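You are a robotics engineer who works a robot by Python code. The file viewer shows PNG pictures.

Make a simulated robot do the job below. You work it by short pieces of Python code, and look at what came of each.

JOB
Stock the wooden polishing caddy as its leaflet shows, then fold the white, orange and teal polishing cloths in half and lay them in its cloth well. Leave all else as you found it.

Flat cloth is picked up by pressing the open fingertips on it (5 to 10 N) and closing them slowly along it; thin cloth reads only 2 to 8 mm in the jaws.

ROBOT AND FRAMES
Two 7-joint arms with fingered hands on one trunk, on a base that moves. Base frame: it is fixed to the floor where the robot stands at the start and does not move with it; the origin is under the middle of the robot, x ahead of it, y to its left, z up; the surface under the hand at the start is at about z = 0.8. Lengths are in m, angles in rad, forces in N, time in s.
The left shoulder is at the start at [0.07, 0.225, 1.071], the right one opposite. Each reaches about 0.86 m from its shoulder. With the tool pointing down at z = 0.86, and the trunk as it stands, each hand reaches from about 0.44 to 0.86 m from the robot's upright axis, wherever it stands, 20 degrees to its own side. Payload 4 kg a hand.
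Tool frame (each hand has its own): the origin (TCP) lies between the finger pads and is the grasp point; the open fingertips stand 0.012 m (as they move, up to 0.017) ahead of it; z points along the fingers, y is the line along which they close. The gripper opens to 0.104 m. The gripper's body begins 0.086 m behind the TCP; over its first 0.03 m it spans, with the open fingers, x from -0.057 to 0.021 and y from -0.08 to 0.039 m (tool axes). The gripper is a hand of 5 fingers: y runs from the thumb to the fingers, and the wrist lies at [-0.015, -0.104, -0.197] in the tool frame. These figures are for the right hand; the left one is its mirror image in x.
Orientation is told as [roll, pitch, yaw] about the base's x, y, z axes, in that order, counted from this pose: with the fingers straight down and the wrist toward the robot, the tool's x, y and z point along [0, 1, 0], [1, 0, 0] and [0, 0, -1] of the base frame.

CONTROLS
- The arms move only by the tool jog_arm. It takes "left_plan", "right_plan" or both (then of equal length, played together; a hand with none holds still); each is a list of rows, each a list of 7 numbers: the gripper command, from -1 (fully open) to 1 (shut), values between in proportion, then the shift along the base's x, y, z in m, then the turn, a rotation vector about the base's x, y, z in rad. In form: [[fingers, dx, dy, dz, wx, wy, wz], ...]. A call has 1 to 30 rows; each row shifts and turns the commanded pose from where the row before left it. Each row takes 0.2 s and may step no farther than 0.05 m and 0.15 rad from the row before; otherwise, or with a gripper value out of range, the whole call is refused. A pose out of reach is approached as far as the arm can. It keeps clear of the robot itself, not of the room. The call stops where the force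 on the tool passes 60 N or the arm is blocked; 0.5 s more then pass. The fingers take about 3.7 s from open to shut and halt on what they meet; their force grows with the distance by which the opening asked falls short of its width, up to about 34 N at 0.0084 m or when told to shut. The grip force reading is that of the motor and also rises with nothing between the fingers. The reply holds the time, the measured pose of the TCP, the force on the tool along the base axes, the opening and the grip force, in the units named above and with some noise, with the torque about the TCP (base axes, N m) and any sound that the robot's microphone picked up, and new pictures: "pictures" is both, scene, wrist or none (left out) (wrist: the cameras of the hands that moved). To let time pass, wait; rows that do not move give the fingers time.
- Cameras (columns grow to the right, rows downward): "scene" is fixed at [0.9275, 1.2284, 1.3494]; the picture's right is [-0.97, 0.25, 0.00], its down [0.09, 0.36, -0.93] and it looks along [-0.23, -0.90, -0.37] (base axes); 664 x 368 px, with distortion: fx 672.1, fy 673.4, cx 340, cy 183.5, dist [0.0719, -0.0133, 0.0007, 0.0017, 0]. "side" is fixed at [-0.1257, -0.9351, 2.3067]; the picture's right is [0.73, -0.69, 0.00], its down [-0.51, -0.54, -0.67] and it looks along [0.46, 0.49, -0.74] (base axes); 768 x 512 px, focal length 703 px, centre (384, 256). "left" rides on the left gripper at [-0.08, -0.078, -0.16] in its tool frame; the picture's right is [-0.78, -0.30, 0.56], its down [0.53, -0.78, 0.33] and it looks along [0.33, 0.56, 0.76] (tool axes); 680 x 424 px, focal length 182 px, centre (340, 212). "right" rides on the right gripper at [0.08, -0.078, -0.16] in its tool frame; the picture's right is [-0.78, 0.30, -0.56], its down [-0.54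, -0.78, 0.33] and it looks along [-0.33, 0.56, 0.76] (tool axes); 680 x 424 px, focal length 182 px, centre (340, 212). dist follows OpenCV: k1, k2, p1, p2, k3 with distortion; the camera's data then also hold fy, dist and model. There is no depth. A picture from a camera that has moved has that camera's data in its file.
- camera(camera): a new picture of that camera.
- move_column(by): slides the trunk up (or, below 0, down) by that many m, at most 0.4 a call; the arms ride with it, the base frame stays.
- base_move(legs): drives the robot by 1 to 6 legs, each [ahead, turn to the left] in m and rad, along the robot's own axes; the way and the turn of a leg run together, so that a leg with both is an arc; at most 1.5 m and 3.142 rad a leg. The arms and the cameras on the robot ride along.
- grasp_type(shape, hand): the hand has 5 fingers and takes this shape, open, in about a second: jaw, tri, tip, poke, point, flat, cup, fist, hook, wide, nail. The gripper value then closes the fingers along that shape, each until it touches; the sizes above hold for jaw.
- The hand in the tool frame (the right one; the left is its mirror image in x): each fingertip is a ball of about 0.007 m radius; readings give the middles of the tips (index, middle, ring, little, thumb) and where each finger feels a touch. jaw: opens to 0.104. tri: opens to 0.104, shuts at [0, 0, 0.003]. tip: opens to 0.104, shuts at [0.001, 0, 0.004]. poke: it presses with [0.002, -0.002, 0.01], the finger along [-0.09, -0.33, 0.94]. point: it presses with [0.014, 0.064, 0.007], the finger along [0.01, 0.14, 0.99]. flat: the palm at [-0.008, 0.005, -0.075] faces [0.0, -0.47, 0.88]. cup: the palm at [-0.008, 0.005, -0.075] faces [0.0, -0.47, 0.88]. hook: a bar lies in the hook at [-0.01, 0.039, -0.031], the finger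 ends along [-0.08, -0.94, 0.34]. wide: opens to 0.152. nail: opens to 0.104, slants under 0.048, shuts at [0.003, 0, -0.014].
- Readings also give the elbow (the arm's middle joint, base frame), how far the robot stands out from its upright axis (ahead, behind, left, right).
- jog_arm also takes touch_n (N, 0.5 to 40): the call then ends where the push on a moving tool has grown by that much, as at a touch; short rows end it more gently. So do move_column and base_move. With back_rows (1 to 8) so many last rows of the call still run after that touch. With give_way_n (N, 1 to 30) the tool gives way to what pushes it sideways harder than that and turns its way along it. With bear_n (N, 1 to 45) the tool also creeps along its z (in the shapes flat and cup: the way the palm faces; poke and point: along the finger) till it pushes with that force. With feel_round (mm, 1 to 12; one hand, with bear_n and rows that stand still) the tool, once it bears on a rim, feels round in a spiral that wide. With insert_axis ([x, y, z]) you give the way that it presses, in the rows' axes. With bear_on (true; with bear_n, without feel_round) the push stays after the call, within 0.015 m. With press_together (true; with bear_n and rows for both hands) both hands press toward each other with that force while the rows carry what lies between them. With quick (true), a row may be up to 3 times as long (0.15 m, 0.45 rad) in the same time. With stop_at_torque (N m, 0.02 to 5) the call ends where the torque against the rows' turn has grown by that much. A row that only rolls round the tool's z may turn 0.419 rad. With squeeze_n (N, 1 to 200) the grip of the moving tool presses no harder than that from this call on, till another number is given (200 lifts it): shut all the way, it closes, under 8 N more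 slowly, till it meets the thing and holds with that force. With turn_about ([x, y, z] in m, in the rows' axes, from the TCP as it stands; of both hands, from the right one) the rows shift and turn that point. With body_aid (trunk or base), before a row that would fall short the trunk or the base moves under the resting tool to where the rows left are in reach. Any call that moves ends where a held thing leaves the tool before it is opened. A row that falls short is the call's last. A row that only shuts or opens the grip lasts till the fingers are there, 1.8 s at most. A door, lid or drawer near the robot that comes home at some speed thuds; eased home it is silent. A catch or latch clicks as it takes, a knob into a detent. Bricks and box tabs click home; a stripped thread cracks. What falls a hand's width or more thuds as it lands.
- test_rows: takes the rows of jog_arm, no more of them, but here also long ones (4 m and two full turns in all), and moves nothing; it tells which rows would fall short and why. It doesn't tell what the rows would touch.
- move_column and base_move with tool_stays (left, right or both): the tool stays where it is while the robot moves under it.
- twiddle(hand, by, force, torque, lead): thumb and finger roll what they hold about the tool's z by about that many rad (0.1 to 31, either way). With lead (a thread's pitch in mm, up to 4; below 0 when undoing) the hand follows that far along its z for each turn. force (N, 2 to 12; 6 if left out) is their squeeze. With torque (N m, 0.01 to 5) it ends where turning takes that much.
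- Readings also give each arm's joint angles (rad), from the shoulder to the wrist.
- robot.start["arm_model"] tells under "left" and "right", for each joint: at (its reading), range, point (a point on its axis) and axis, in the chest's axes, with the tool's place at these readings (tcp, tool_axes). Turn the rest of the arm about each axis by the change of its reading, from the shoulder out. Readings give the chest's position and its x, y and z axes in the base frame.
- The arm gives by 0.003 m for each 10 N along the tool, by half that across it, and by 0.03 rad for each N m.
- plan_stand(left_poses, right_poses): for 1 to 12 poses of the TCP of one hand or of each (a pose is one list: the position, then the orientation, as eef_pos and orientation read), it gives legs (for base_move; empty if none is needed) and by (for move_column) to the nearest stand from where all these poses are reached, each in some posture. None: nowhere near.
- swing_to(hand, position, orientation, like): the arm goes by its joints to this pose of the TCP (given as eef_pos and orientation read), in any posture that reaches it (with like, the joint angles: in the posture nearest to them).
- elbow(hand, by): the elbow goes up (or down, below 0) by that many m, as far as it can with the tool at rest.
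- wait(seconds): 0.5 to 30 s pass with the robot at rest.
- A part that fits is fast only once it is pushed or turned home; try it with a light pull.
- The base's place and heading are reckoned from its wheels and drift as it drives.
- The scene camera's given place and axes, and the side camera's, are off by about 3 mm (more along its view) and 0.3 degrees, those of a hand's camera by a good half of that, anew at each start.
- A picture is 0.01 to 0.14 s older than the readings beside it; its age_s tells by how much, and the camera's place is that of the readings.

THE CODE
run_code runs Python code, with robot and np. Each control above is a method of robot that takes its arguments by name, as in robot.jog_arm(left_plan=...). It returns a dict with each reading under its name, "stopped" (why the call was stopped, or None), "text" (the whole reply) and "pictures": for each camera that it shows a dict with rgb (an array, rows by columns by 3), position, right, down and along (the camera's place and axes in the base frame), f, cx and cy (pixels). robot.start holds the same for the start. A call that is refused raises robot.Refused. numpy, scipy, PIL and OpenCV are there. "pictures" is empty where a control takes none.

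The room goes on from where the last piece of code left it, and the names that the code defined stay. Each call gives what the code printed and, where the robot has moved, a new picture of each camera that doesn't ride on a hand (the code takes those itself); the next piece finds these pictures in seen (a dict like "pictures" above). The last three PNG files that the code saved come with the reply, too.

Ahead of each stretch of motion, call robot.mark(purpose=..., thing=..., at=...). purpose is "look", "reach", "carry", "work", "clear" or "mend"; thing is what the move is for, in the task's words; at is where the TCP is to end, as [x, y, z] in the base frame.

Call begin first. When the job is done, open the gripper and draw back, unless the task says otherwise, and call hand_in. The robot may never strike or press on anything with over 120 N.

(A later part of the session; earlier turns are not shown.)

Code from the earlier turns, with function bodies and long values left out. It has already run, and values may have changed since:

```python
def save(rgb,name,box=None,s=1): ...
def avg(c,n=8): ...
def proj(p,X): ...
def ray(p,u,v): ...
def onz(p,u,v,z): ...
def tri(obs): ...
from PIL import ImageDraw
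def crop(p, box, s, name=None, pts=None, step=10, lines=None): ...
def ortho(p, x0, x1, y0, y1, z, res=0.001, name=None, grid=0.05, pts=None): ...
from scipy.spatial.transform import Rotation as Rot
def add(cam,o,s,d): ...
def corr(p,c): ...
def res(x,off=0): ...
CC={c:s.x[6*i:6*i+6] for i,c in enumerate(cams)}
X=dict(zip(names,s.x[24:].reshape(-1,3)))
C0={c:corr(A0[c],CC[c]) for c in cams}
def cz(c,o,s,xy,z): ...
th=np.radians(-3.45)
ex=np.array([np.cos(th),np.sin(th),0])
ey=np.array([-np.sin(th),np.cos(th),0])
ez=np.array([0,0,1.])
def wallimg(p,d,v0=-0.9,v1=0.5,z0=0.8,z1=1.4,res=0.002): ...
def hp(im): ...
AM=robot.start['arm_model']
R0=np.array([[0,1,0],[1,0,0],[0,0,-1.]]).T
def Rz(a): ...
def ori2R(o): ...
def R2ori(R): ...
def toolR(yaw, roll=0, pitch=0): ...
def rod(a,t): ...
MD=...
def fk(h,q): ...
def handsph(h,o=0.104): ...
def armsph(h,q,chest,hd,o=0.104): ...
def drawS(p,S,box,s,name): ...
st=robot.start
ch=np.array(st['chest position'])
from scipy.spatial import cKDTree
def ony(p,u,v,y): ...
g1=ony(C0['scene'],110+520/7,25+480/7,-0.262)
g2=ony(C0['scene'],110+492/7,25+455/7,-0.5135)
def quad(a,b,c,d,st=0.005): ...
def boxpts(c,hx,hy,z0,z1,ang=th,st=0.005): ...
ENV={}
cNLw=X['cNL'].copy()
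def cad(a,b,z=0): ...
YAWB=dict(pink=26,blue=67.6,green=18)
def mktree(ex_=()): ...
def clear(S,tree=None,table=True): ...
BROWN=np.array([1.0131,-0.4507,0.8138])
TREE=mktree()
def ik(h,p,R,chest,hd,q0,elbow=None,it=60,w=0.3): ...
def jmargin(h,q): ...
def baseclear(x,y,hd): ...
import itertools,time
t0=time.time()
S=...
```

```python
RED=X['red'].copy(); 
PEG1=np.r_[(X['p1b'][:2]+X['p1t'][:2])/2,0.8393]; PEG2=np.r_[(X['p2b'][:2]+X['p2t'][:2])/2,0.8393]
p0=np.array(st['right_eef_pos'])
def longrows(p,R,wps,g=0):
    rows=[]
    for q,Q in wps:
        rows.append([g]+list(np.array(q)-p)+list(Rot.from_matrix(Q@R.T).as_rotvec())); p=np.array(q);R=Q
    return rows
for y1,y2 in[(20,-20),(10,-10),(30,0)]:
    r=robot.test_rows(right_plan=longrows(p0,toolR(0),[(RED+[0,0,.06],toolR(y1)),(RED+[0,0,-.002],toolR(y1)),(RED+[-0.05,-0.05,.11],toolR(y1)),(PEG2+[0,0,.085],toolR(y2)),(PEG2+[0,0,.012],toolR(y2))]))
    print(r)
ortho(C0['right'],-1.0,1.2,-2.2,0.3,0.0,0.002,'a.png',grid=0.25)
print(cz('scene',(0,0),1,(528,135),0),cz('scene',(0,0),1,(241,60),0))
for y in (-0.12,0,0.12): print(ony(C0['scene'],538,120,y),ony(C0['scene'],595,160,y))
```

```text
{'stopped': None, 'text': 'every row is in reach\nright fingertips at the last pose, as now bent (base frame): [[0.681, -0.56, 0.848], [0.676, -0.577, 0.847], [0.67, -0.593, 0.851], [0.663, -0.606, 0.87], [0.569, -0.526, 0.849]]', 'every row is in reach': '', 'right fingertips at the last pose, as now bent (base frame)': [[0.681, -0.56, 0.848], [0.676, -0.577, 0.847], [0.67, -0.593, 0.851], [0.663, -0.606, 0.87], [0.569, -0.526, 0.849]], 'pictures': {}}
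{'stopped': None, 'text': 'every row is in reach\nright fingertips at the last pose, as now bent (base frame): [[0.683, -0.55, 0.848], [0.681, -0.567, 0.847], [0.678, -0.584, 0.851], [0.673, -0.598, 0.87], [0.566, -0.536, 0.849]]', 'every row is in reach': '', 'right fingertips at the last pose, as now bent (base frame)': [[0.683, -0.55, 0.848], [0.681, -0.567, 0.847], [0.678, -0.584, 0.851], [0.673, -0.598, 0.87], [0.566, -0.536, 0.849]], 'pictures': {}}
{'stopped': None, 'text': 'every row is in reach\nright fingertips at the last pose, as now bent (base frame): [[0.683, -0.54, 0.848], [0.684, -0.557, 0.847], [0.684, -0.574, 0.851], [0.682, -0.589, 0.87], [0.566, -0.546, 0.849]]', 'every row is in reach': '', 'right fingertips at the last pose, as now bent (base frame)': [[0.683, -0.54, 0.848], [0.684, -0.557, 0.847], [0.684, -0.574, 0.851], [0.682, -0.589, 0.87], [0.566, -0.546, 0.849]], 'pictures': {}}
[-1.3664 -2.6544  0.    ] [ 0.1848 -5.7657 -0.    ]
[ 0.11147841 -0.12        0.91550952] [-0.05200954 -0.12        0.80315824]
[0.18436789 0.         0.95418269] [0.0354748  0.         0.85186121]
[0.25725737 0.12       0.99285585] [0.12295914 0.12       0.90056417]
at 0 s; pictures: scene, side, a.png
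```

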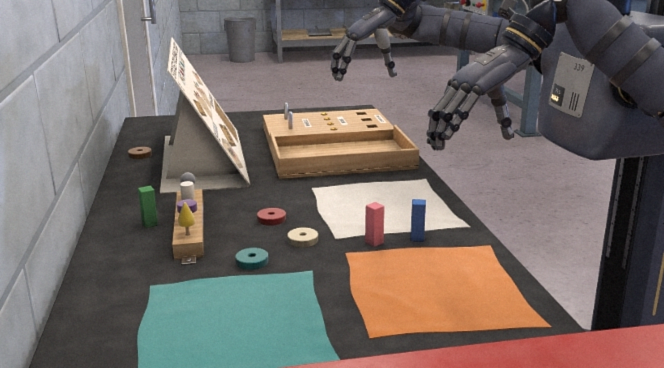

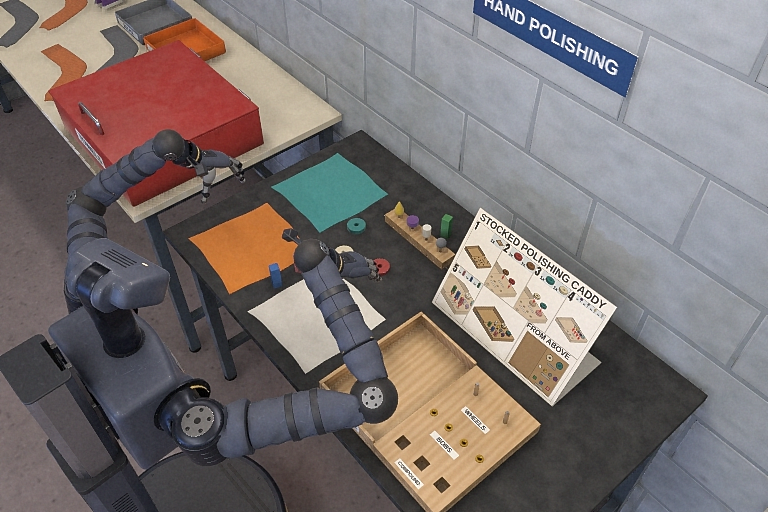

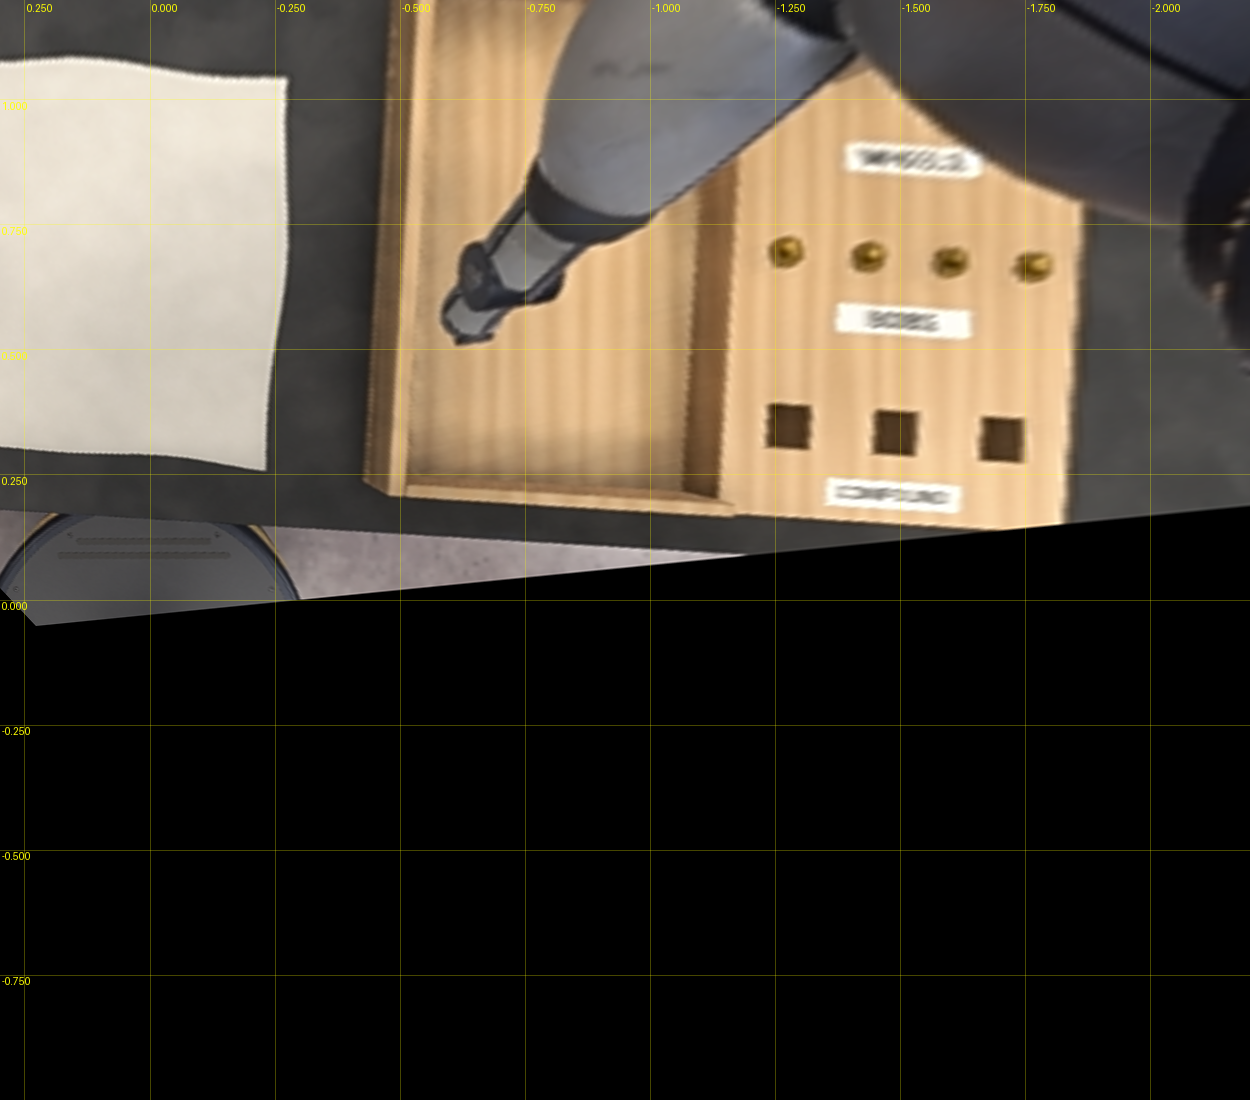

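```python
STATE=dict(robot.start); LOG=[]
G={'left':-1.0,'right':-1.0}
def upd(r,show=True,h=None):
    for k,v in r.items():
        if k not in('pictures','text'): STATE[k]=v
    LOG.append(r['text'])
    if show:
        for hh in ([h] if h else ['left','right']):
            print(hh,'pos',STATE[hh+'_eef_pos'],'ori',np.round(np.degrees(STATE[hh+'_orientation']),1),'F',STATE[hh+'_wrist_force'],'open',STATE[hh+'_opening'],'grip',STATE[hh+'_finger_force'])
        print('t',STATE['clock'],'stopped:',r['stopped'])
    return r
def pose(h): return np.array(STATE[h+'_eef_pos'],float),ori2R(STATE[h+'_orientation'])
def gval(o): return float(np.clip(1-2*o/0.104,-1,1))
def dense(p,R,wps,blend=0.04):
    # wps: (pos,R[,blend]); corner-rounded dense path
    Ps=[np.array(p)]+[np.array(w[0],float) for w in wps]; Rs=[R]+[w[1] for w in wps]
    Bs=[0]+[(w[2] if len(w)>2 else blend) for w in wps]
    Ls=[max(np.linalg.norm(Ps[i+1]-Ps[i]),np.linalg.norm(Rot.from_matrix(Rs[i+1]@Rs[i].T).as_rotvec())/3,1e-6) for i in range(len(wps))]
    cum=np.r_[0,np.cumsum(Ls)]
    def at(s):
        i=min(np.searchsorted(cum,s,'right')-1,len(Ls)-1); t=(s-cum[i])/Ls[i]
        return Ps[i]+(Ps[i+1]-Ps[i])*t, Rot.from_rotvec(Rot.from_matrix(Rs[i+1]@Rs[i].T).as_rotvec()*t).as_matrix()@Rs[i]
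    out=[]
    for s in np.linspace(0,cum[-1],max(int(cum[-1]/0.001),20)):
        q,Q=at(s)
        for i in range(1,len(Ls)):
            b=min(Bs[i],Ls[i-1]*(1 if i==1 else .5),Ls[i]*(1 if i==len(Ls)-1 else .5))
            if b>0 and abs(s-cum[i])<b:
                t=(s-cum[i]+b)/(2*b); a,Ra=at(cum[i]-b); c,Rc=at(cum[i]+b)
                q=(1-t)**2*a+2*t*(1-t)*Ps[i]+t*t*c
                Q=Rot.from_rotvec((1-t)**2*Rot.from_matrix(Ra@Rs[i].T).as_rotvec()+t*t*Rot.from_matrix(Rc@Rs[i].T).as_rotvec()).as_matrix()@Rs[i]
        out.append((q,Q))
    return out
def samples(p,R,wps,v=0.04,n=None,blend=0.04):
    D=dense(p,R,wps,blend); Pp=np.array([d[0] for d in D]); Rr=Rot.from_matrix(np.array([d[1] for d in D]))
    ds=np.maximum(np.linalg.norm(np.diff(Pp,axis=0),axis=1),(Rr[1:]*Rr[:-1].inv()).magnitude()/3)
    c=np.r_[0,np.cumsum(ds+1e-12)]; L=c[-1]
    if n is None: n=max(int(np.ceil(L/v+1.6)),2) if L>0.004 else 1
    w=np.ones(n)
    if n>=3: w[0]=w[-1]=0.35
    if n>=6: w[1]=w[-2]=0.8
    s=np.cumsum(w)/w.sum()*L; out=[]
    for x in s:
        i=min(np.searchsorted(c,x,'right')-1,len(c)-2); t=np.clip((x-c[i])/(c[i+1]-c[i]),0,1)
        out.append((Pp[i]+(Pp[i+1]-Pp[i])*t,(Rot.from_rotvec((Rr[i+1]*Rr[i].inv()).as_rotvec()*t)*Rr[i]).as_matrix()))
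    return out
def torows(p,R,S,g):
    gs=g if hasattr(g,'__len__') else [g]*len(S); rows=[]
    for (q,Q),gg in zip(S,gs):
        rows.append([float(gg)]+[float(a) for a in q-p]+[float(a) for a in Rot.from_matrix(Q@R.T).as_rotvec()]); p,R=q,Q
    return rows
def go(h,wps,g=None,v=0.04,blend=0.04,test=False,show=True,extra=(),**kw):
    p,R=pose(h); S=samples(p,R,wps,v,blend=blend)
    if g is None: g=G[h]
    if callable(g): g=[g(q) for q,Q in S]
    rows=torows(p,R,S,g)+list(extra)
    if test:
        for i in range(0,1): print(len(rows),robot.test_rows(**{h+'_plan':rows[:30]})['text'].split('\n')[0:3])
        return S
    G[h]=rows[-1][0]
    for i in range(0,len(rows),30):
        r=robot.jog_arm(**{h+'_plan':rows[i:i+30]},**kw); upd(r,show and (i+30>=len(rows) or bool(r['stopped'])),h)
        if r['stopped']: break
    return r
robot.mark(purpose='reach',thing='red wheel',at=[RED[0],RED[1],0.815])
r=upd(robot.grasp_type(shape='tri',hand='right'),h='right'); print(STATE['right_fingertips'])
r=go('right',[(RED+[-0.02,-0.012,0.11],toolR(20)),(RED+[0,0,0.045],toolR(20))],g=gval(0.078))
print(r['text'])
def hcam(h='right',n=6):
    return corr(avg(h,n),CC[h])
H1=hcam(); 
def circ(c,r,n=40,R=np.eye(3)): 
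    t=np.linspace(0,2*np.pi,n); return np.array(c)+np.c_[r*np.cos(t),r*np.sin(t),0*t]@R.T
crop(H1,(220,130,460,370),5,'a.png',lines=[circ(RED,0.028),circ(RED,0.0065)])
```

```text
right pos [0.5242, -0.1267, 1.0447] ori [ 0.   0.  -0.1] F [0.0, 0.0, 0.0] open 0.1022 grip 0.1
t 0.9 stopped: None
[[0.0078, 0.0577, 0.0019], [-0.009, 0.0585, 0.0036], [-0.0246, -0.0083, -0.0499], [-0.0361, -0.0088, -0.0548], [0.0001, -0.0587, 0.0023]]
right pos [0.7573, 0.0201, 0.8586] ori [-0.1  0.1 19.9] F [1.3, 0.6, 1.1] open 0.0772 grip 0.0
t 3.6 stopped: None
clock: 3.6
left_eef_pos: [0.5025, 0.3473, 1.0485]
left_orientation: [0.0, -0.002, 0.0]
left_wrist_force: [0.5, 1.4, -1.7]
left_moment: [-0.26, -0.02, -0.1]
left_opening: 0.1036
left_finger_force: 0.1
left_shape: jaw
left_fingertips: [[-0.0062, 0.0575, 0.0024], [0.0102, 0.0588, 0.0037], [0.0284, 0.0606, -0.0005], [0.044, 0.0566, -0.0188], [-0.0003, -0.0584, 0.0023]]
left_joint angles: [1.389, 1.18, -0.752, 1.937, 1.312, -1.698, 0.618]
left_elbow: [0.209, 0.525, 1.061]
right_eef_pos: [0.7573, 0.0201, 0.8586]
right_orientation: [-0.002, 0.002, 0.347]
right_wrist_force: [1.3, 0.6, 1.1]
right_moment: [-0.06, 0.07, 0.18]
right_opening: 0.0772
right_finger_force: 0.0
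right_shape: tri
right_fingertips: [[0.0084, 0.0464, 0.0038], [-0.009, 0.0466, 0.0043], [-0.0254, -0.007, -0.0555], [-0.0354, -0.0073, -0.0624], [0.0007, -0.0477, 0.003]]
right_joint angles: [1.489, -0.051, -1.37, 0.565, 1.169, -0.99, 0.307]
right_elbow: [0.398, -0.189, 1.048]
right joints allow a turn about the tool's z of: [0.698, -0.349]
trunk travel left (down, up): [-0.566, 0.374]
robot x, y, heading: [-0.0015, -0.0017, 0.0]
stands out: [0.83, 0.27, 0.6, 0.31]
chest position: [0.0001, 0.0003, 1.0713]
chest axes: [[1.0, 0.0, -0.0001], [0.0, 1.0, -0.0002], [0.0001, 0.0002, 1.0]]
at 4 s; pictures: scene, side, a.png
```

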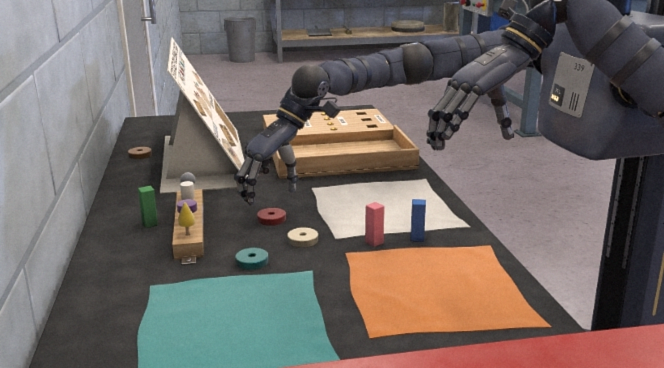

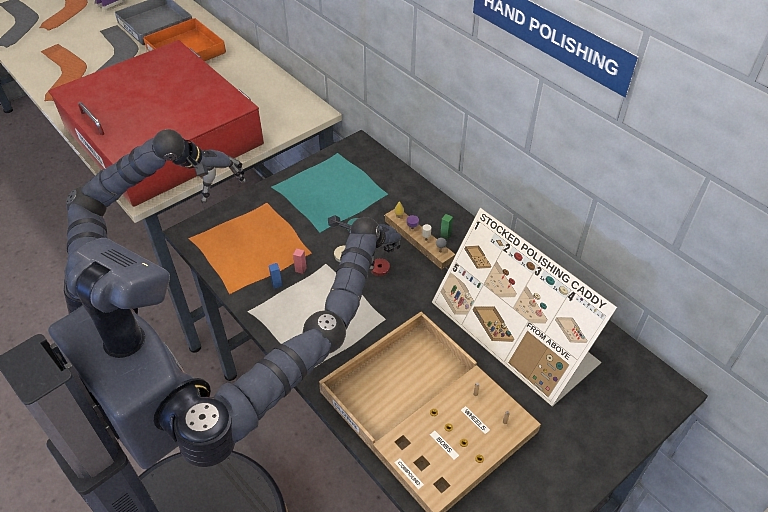

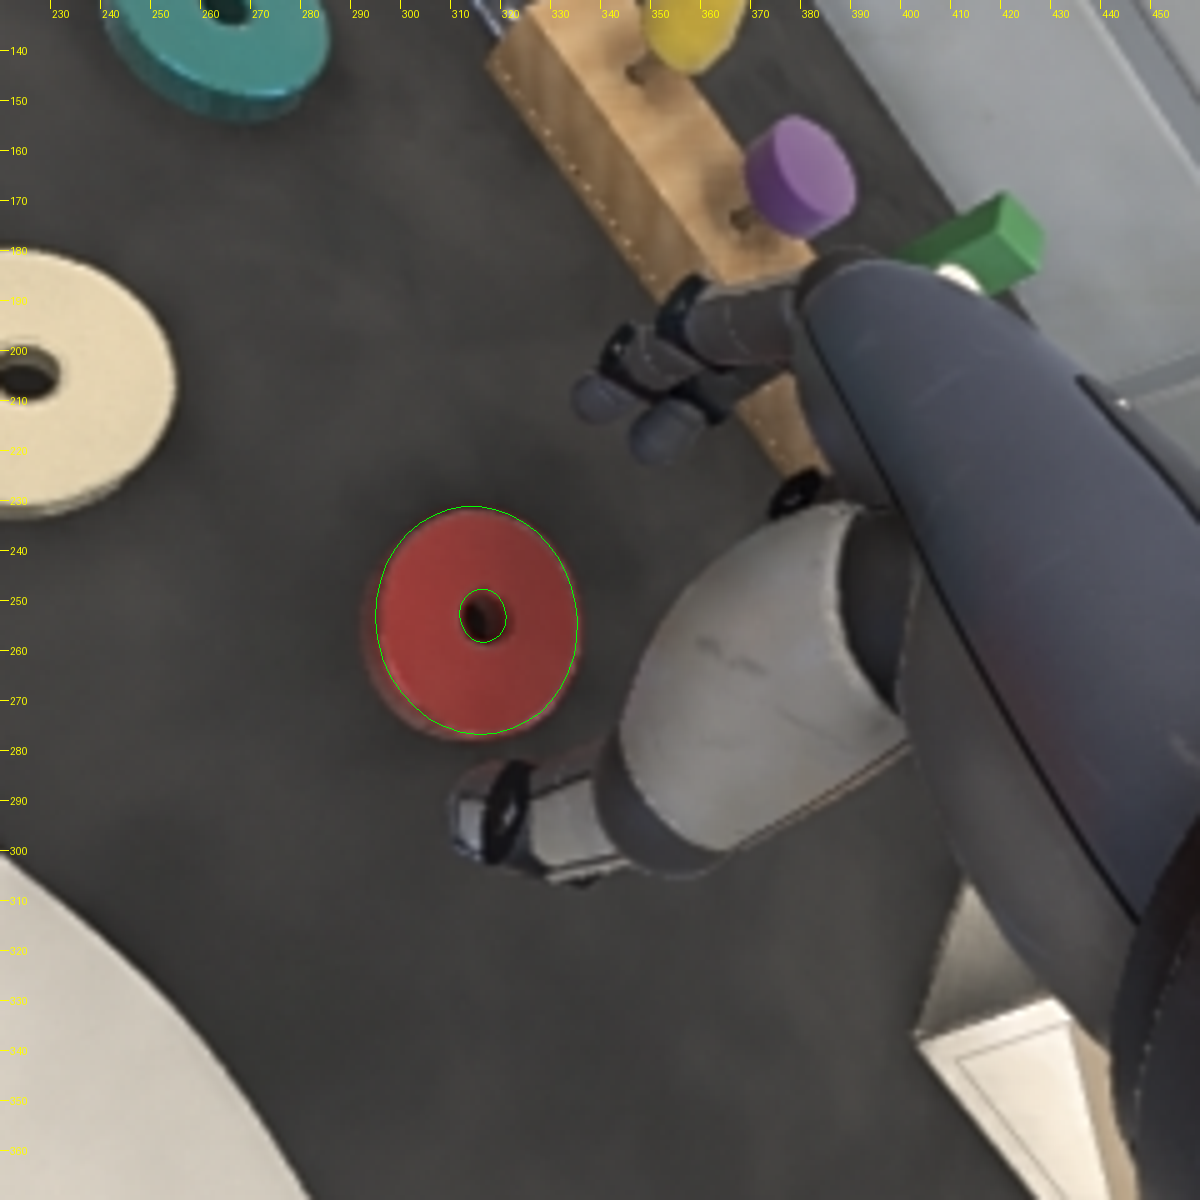

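```python
S1={c:corr(avg(c,8),CC[c]) for c in('side','scene')}
r=go('right',[(np.r_[RED[:2],0.822],toolR(20))],v=0.02)
r=go('right',[(np.r_[RED[:2],0.8135],toolR(20))],v=0.004,touch_n=6)
def grip(h,g=1.0,n=1,show=True,**kw):
    G[h]=g; r=robot.jog_arm(**{h+'_plan':[[g,0,0,0,0,0,0]]*n},**kw); upd(r,show,h); 
    if show: print({k:v for k,v in r.items() if k.startswith(h) and('tips' in k or 'touch' in k or 'feel' in k)})
    return r
r=grip('right',1.0,2,squeeze_n=12); print(r['text'])
H2=hcam()
crop(H2,(240,160,420,340),6,'a.png',lines=[circ(RED,0.028),circ(RED,0.0065)])
crop(corr(avg('scene',4),CC['scene']),(220,150,330,240),10,'b.png')
```

```text
right pos [0.7584, 0.02, 0.8225] ori [-0.1  0.1 20.3] F [0.3, 1.1, 0.5] open 0.0772 grip 0.0
t 4.9 stopped: None
right pos [0.7579, 0.0195, 0.8135] ori [ 0.3 -0.2 19.8] F [0.8, 0.7, 0.7] open 0.0772 grip 0.0
t 6.0 stopped: None
right pos [0.7579, 0.0195, 0.8136] ori [ 0.3 -0.2 19.8] F [0.8, 0.6, 0.7] open 0.0476 grip 12.1
t 8.3 stopped: None
{'right_fingertips': [[0.0091, 0.0316, 0.0037], [-0.0091, 0.0315, 0.0036], [-0.024, -0.0078, -0.0616], [-0.0364, -0.0062, -0.0673], [-0.0004, -0.033, 0.0029]], 'right_touch': [[0.0079, 0.0264, 0.0037], [-0.0082, 0.0267, 0.0045], None, None, [0.0, -0.0279, 0.003]]}
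clock: 8.3
left_eef_pos: [0.5026, 0.3473, 1.0483]
left_orientation: [0.0, 0.0, 0.0]
left_wrist_force: [0.1, 1.5, -1.9]
left_mean force: [0.13, 1.49, -1.85]
left_moment: [-0.31, -0.09, -0.11]
left_opening: 0.1036
left_finger_force: 0.2
left_shape: jaw
left_fingertips: [[-0.0062, 0.0575, 0.0024], [0.0102, 0.0588, 0.0037], [0.0284, 0.0606, -0.0005], [0.044, 0.0566, -0.0188], [-0.0003, -0.0584, 0.0023]]
left_joint angles: [1.389, 1.18, -0.752, 1.937, 1.312, -1.698, 0.618]
left_elbow: [0.209, 0.525, 1.061]
right_eef_pos: [0.7579, 0.0195, 0.8136]
right_orientation: [0.005, -0.004, 0.346]
right_wrist_force: [0.8, 0.6, 0.7]
right_mean force: [0.82, 0.67, 0.72]
right_moment: [-0.01, 0.0, 0.24]
right_opening: 0.0476
right_finger_force: 12.1
right_shape: tri
right_fingertips: [[0.0091, 0.0316, 0.0037], [-0.0091, 0.0315, 0.0036], [-0.024, -0.0078, -0.0616], [-0.0364, -0.0062, -0.0673], [-0.0004, -0.033, 0.0029]]
right_touch: [[0.0079, 0.0264, 0.0037], [-0.0082, 0.0267, 0.0045], -, -, [0.0, -0.0279, 0.003]]
right_joint angles: [1.415, -0.061, -1.368, 0.534, 1.136, -0.913, 0.298]
right_elbow: [0.395, -0.186, 1.024]
right joints allow a turn about the tool's z of: [0.524, -0.175]
trunk travel left (down, up): [-0.566, 0.374]
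robot x, y, heading: [-0.0015, -0.0017, 0.0]
stands out: [0.82, 0.27, 0.6, 0.31]
chest position: [0.0002, 0.0002, 1.0713]
chest axes: [[1.0, 0.0, -0.0002], [0.0, 1.0, -0.0002], [0.0002, 0.0002, 1.0]]
at 8 s; pictures: scene, side, a.png, b.png
```

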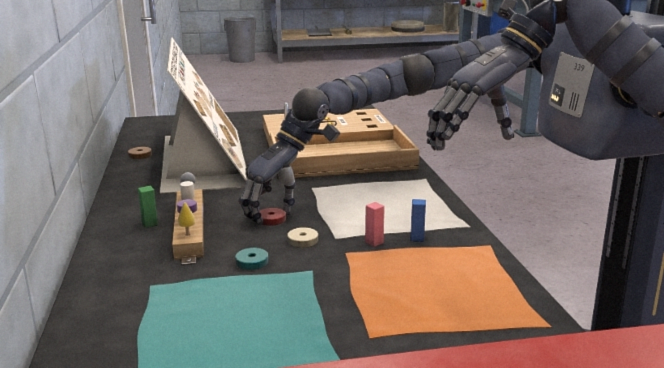

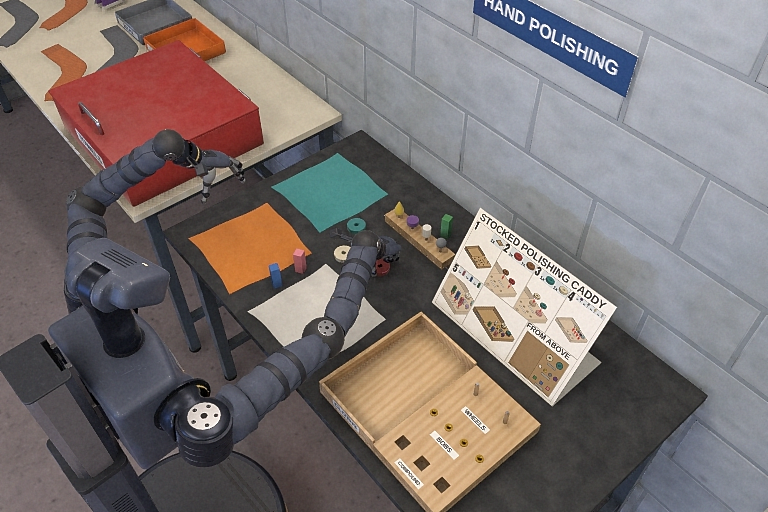

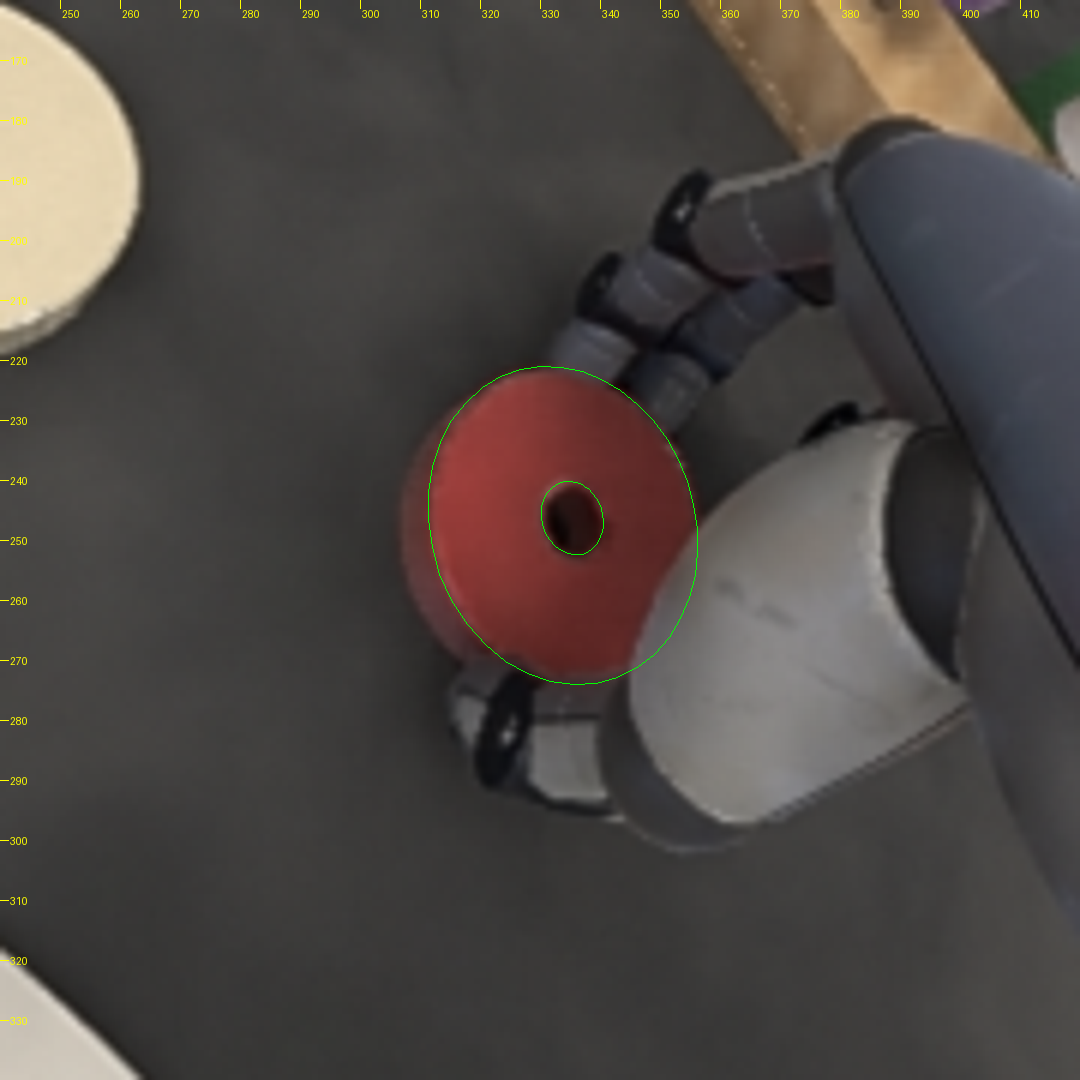

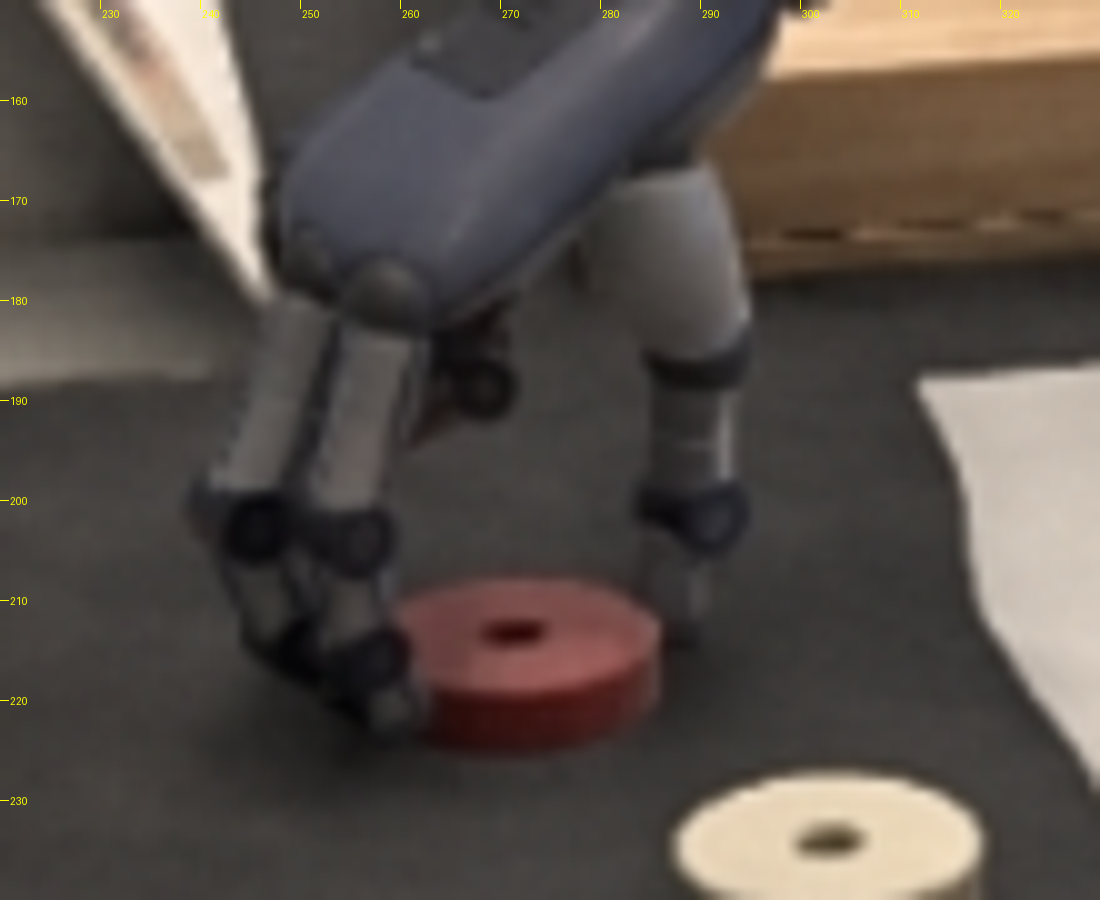

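```python
robot.mark(purpose='carry',thing='red wheel',at=[PEG2[0],PEG2[1],0.854])
r=go('right',[(np.r_[RED[:2],0.88],toolR(20)),([0.67,-0.13,0.935],toolR(14),0.08),(np.r_[PEG2[:2]+[0,0.02],0.935],toolR(-3)),(np.r_[PEG2[:2],0.909],toolR(-3))],v=0.045)
print(STATE['right_joint angles'],STATE['right_touch'])
H3=hcam(); p,R=pose('right')
def pegl(P,z0=0.8393,z1=0.884): return [circ(np.r_[P[:2],z0],0.005),circ(np.r_[P[:2],z1],0.005)]
crop(H3,(170,150,420,424),5,'a.png',lines=[circ(p,0.028),circ(p,0.0065)]+pegl(PEG1)+pegl(PEG2)+[circ(X[k],0.009) for k in('b1','b2','b3','b4')])
save(H3['rgb'],'c.png',None,2)
crop(corr(avg('scene',6),CC['scene']),(250,60,330,140),12,'b.png',lines=[circ(p,0.028),circ(p,0.0065)])
```

```text
right pos [0.6251, -0.5468, 0.9087] ori [ 0.1 -0.1 -2.9] F [-0.2, 0.5, 0.2] open 0.0474 grip 11.8
t 12.2 stopped: None
[1.417, 1.173, -1.211, 1.147, 1.426, -1.094, 0.002] [[0.0082, 0.0266, 0.0044], [-0.0082, 0.0268, 0.0038], None, None, [0.0005, -0.028, 0.0036]]
at 12 s; pictures: scene, side, a.png, c.png, b.png
```

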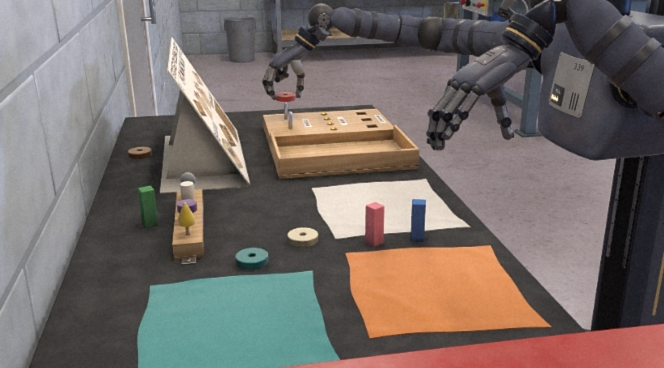

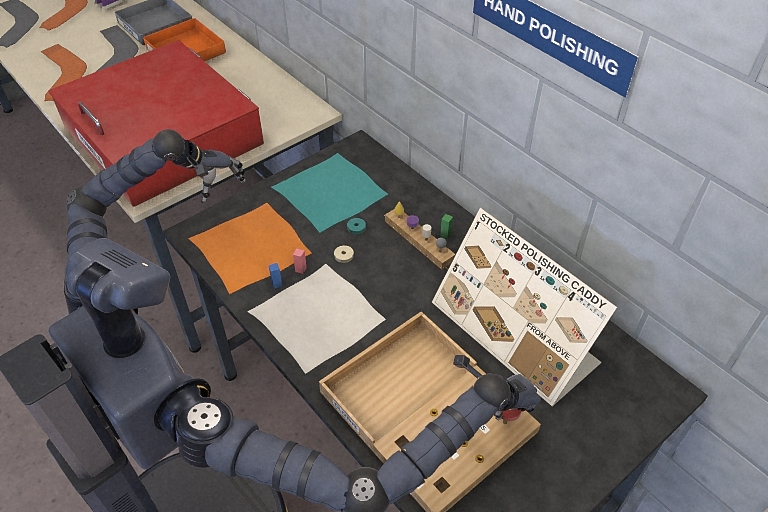

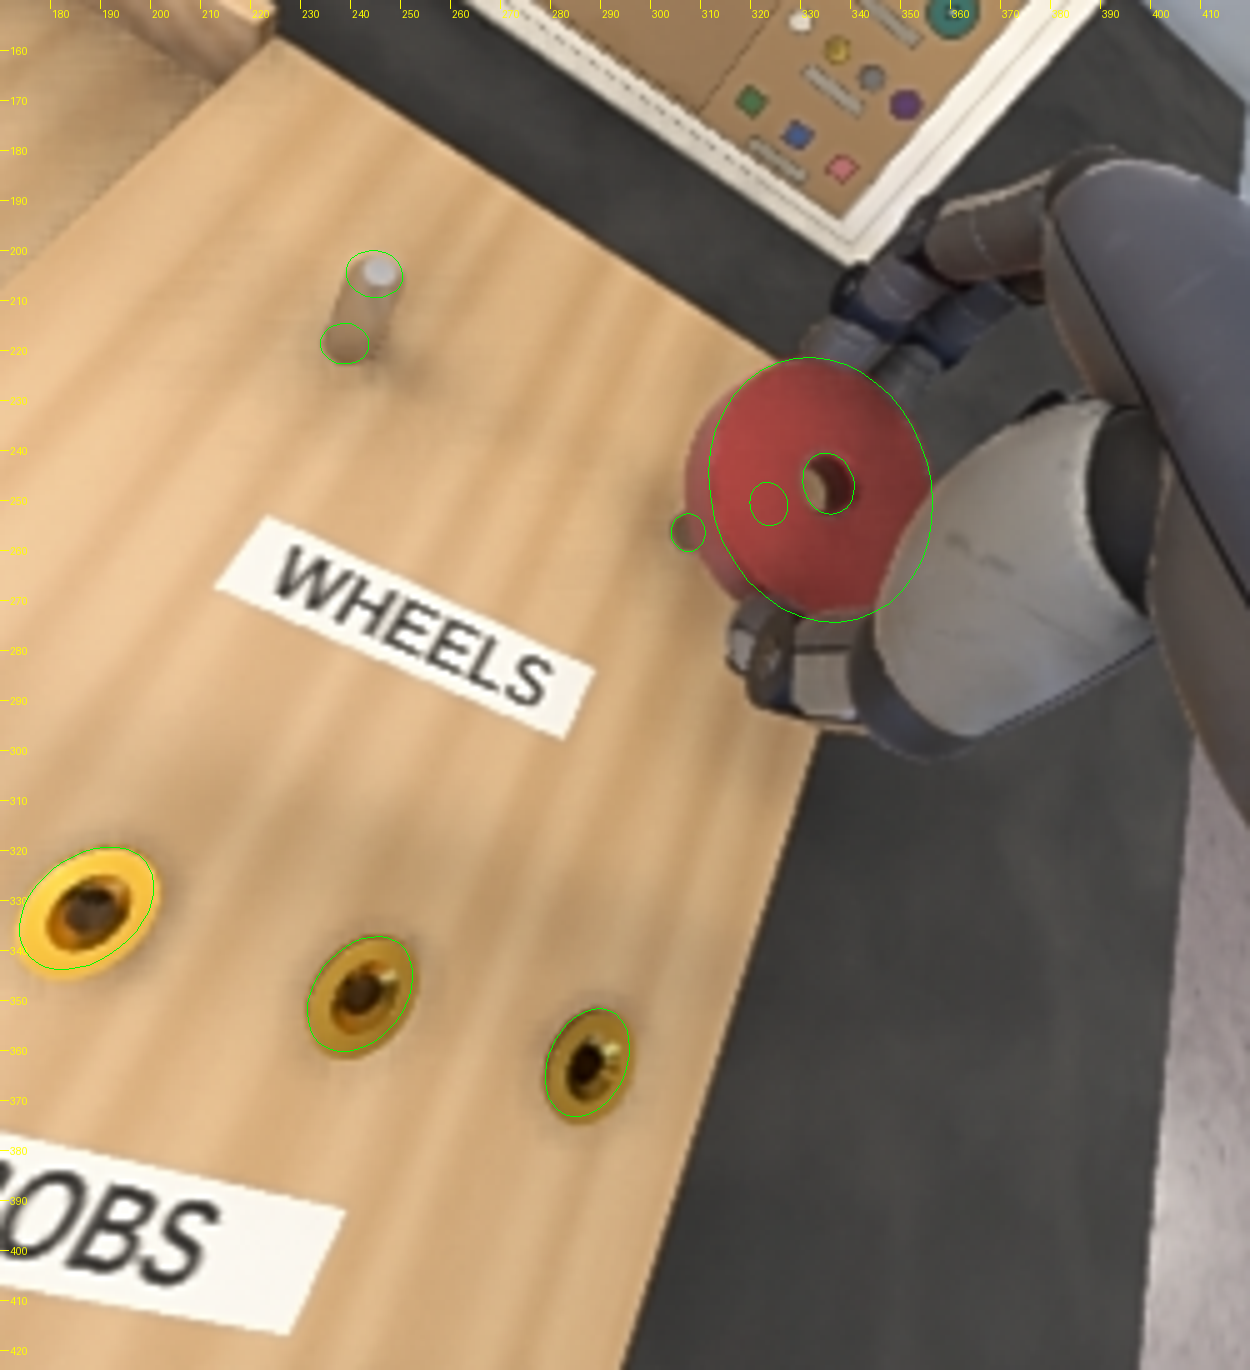

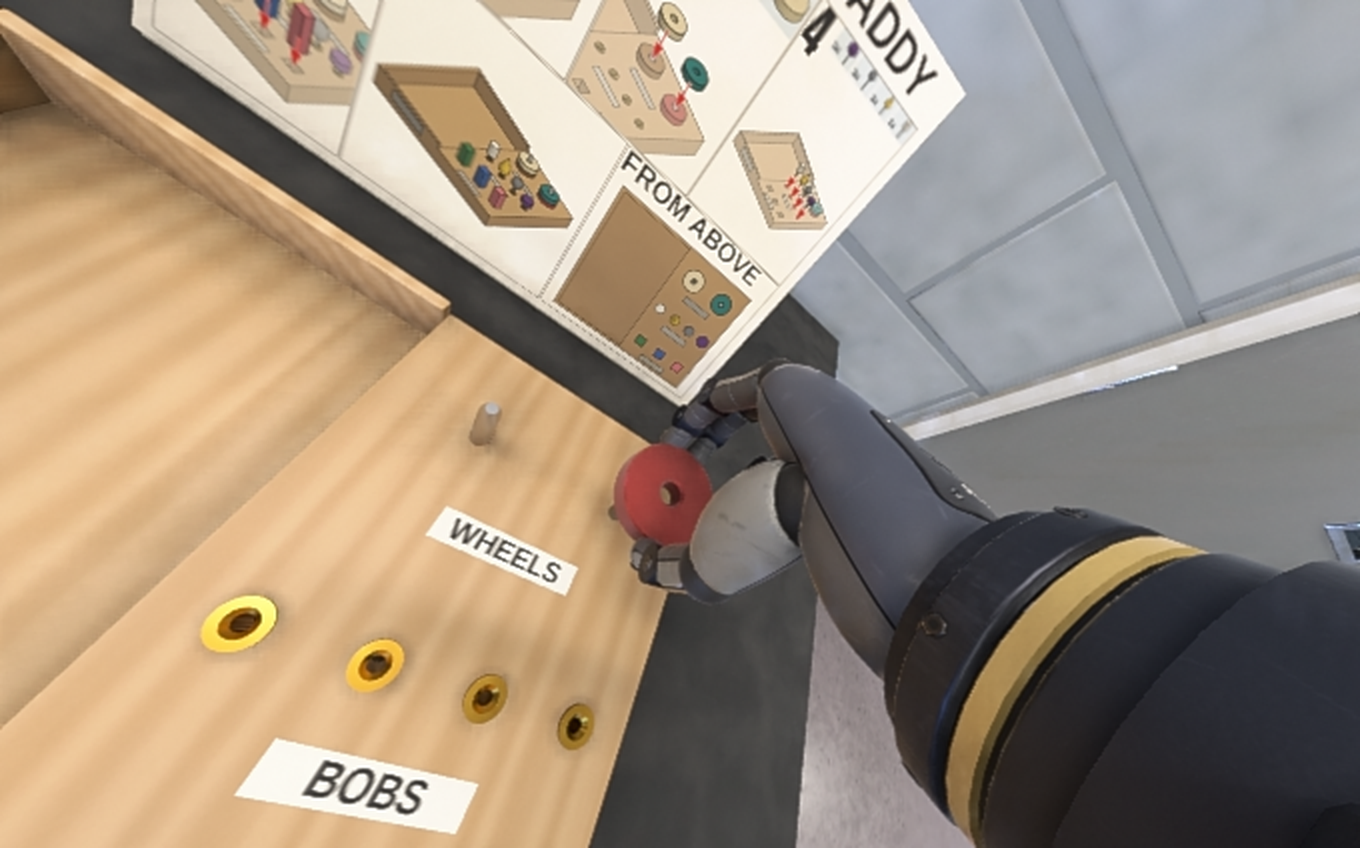

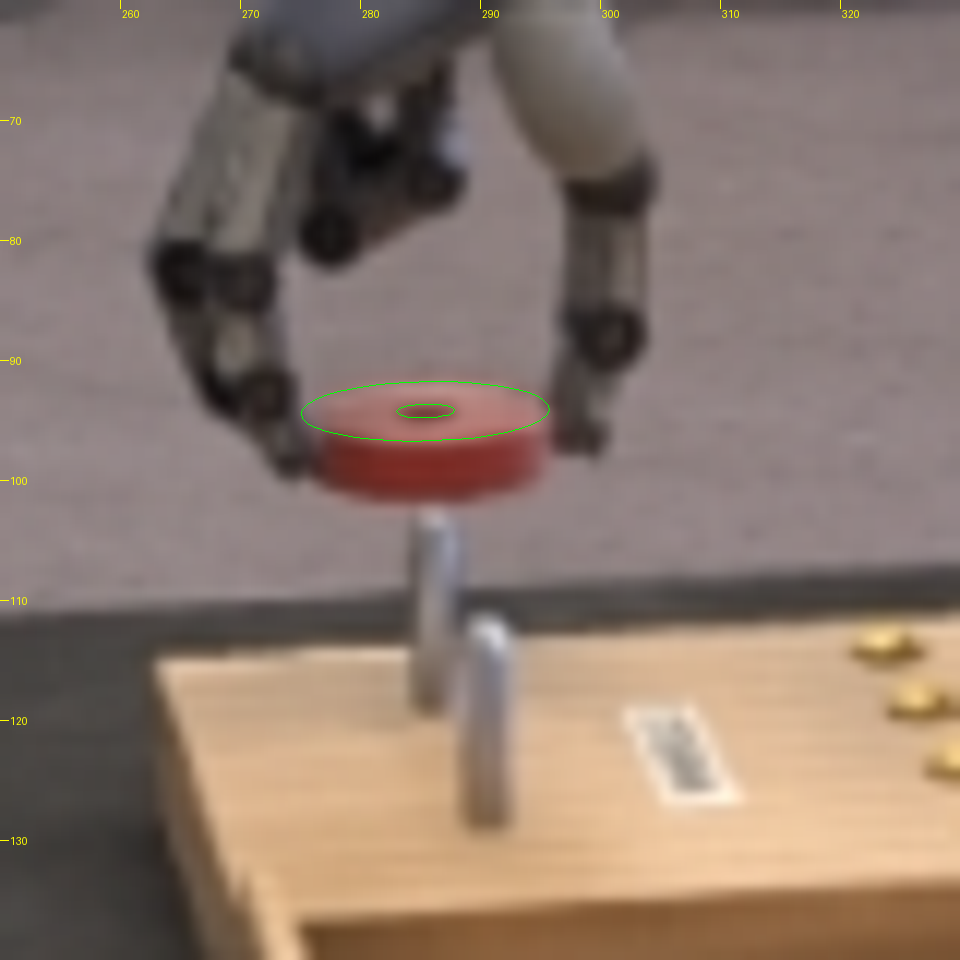

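```python
r=go('right',[(np.r_[PEG2[:2]+[-0.0002,0.0002],0.8515],toolR(-3))],v=0.005,touch_n=6)
print(STATE['right_touch'])
H4=hcam(); p,R=pose('right')
crop(H4,(240,160,420,340),6,'a.png',lines=[circ(p,0.028),circ(p,0.0065)]+pegl(PEG1)+pegl(PEG2))
```

```text
right pos [0.6247, -0.5453, 0.8532] ori [ 0.  -0.3 -3. ] F [0.5, -0.2, 2.9] open 0.0468 grip 11.8
t 15.3 stopped: None
[[0.008, 0.0254, 0.004], [-0.0074, 0.0261, 0.0039], None, None, [0.0004, -0.0277, 0.0027]]
at 15 s; pictures: scene, side, a.png
```

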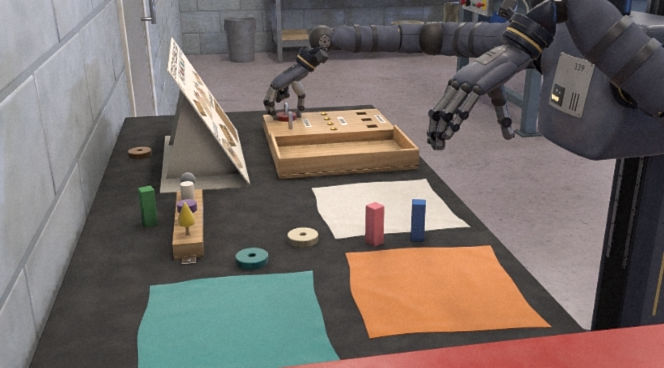

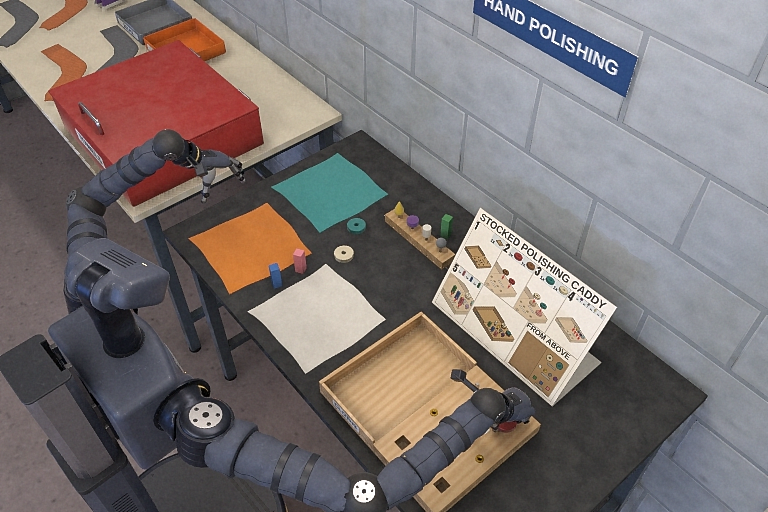

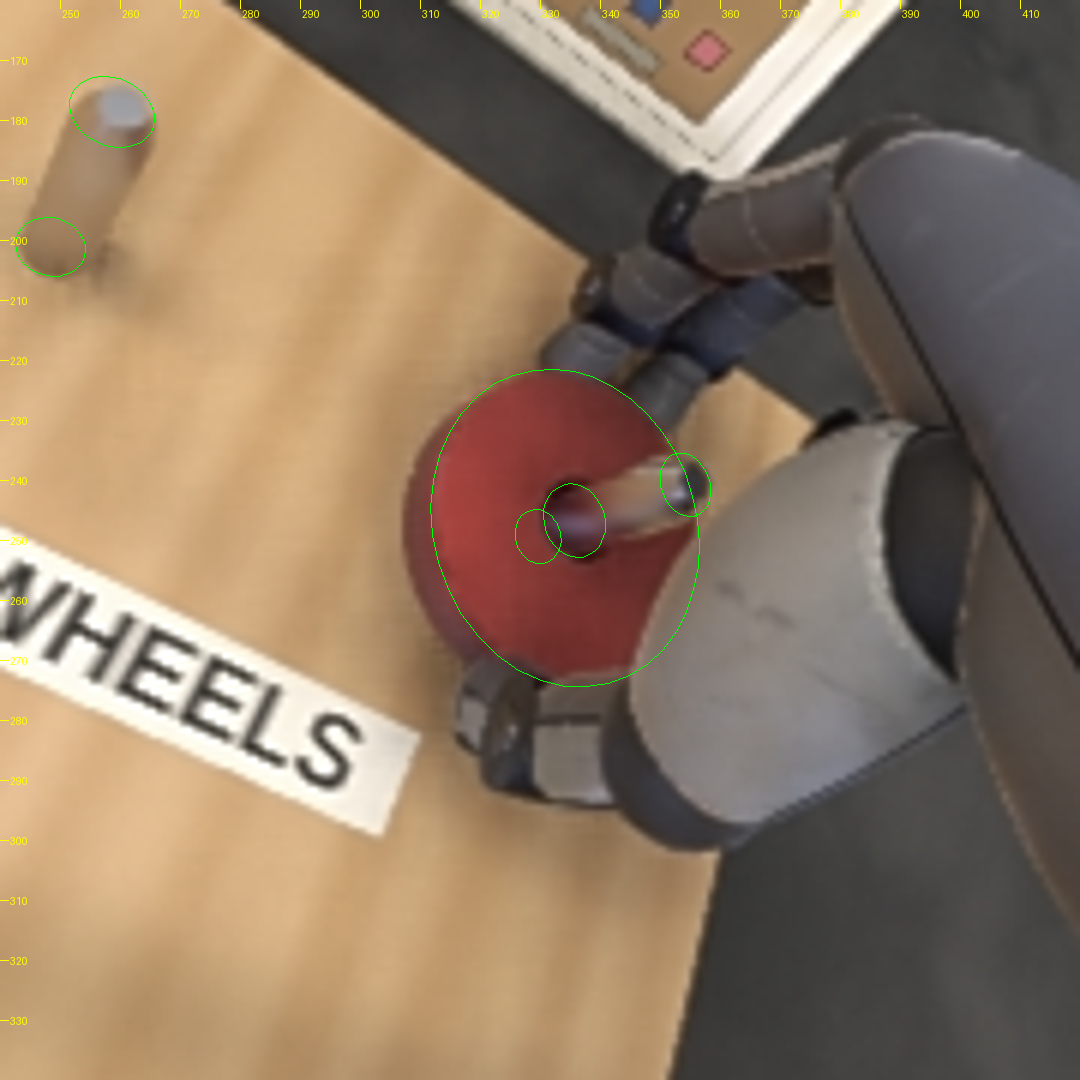

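```python
robot.mark(purpose='clear',thing='red wheel',at=[0.44,-0.34,1.0])
r=grip('right',gval(0.070),1,show=False)
p,R=pose('right')
r=go('right',[(p+[0,0,0.085],R),([0.44,-0.34,1.0],toolR(-8))],v=0.045,blend=0.035)
print(STATE['right_joint angles'],STATE['right_elbow'],STATE['stands out'])
S2={c:corr(avg(c,8),CC[c]) for c in('side','scene')}
robot.mark(purpose='reach',thing='brown wheel',at=[1.013,-0.451,0.814])
r=upd(robot.base_move(legs=[[0,-np.pi/2]])); print(STATE['robot x, y, heading'])
save(hcam('left',2)['rgb'],'a.png',None,1.5); save(hcam('right',2)['rgb'],'b.png',None,1.5)
```

```text
right pos [0.6244, -0.5443, 0.8933] ori [ 0.   0.1 -2.9] F [-0.1, 1.3, -0.2] open 0.0722 grip 0.0
t 17.7 stopped: stopped in row 2 (right hand): the held thing left the tool; the commanded pose is now the measured one
[1.405, 1.18, -1.25, 1.159, 1.436, -1.054, 0.014] [0.213, -0.523, 1.054] [0.7, 0.27, 0.6, 0.61]
left pos [0.3386, -0.5084, 1.0483] ori [  0.   0. -91.] F [-0.2, -2.1, -0.6] open 0.1036 grip 0.1
right pos [-0.5546, -0.6148, 0.8932] ori [  0.    0.1 -93.9] F [0.3, 0.6, 0.7] open 0.0714 grip 0.1
t 22.0 stopped: None
[-0.002, 0.0003, -1.589]
at 22 s; pictures: scene, side, a.png, b.png
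```

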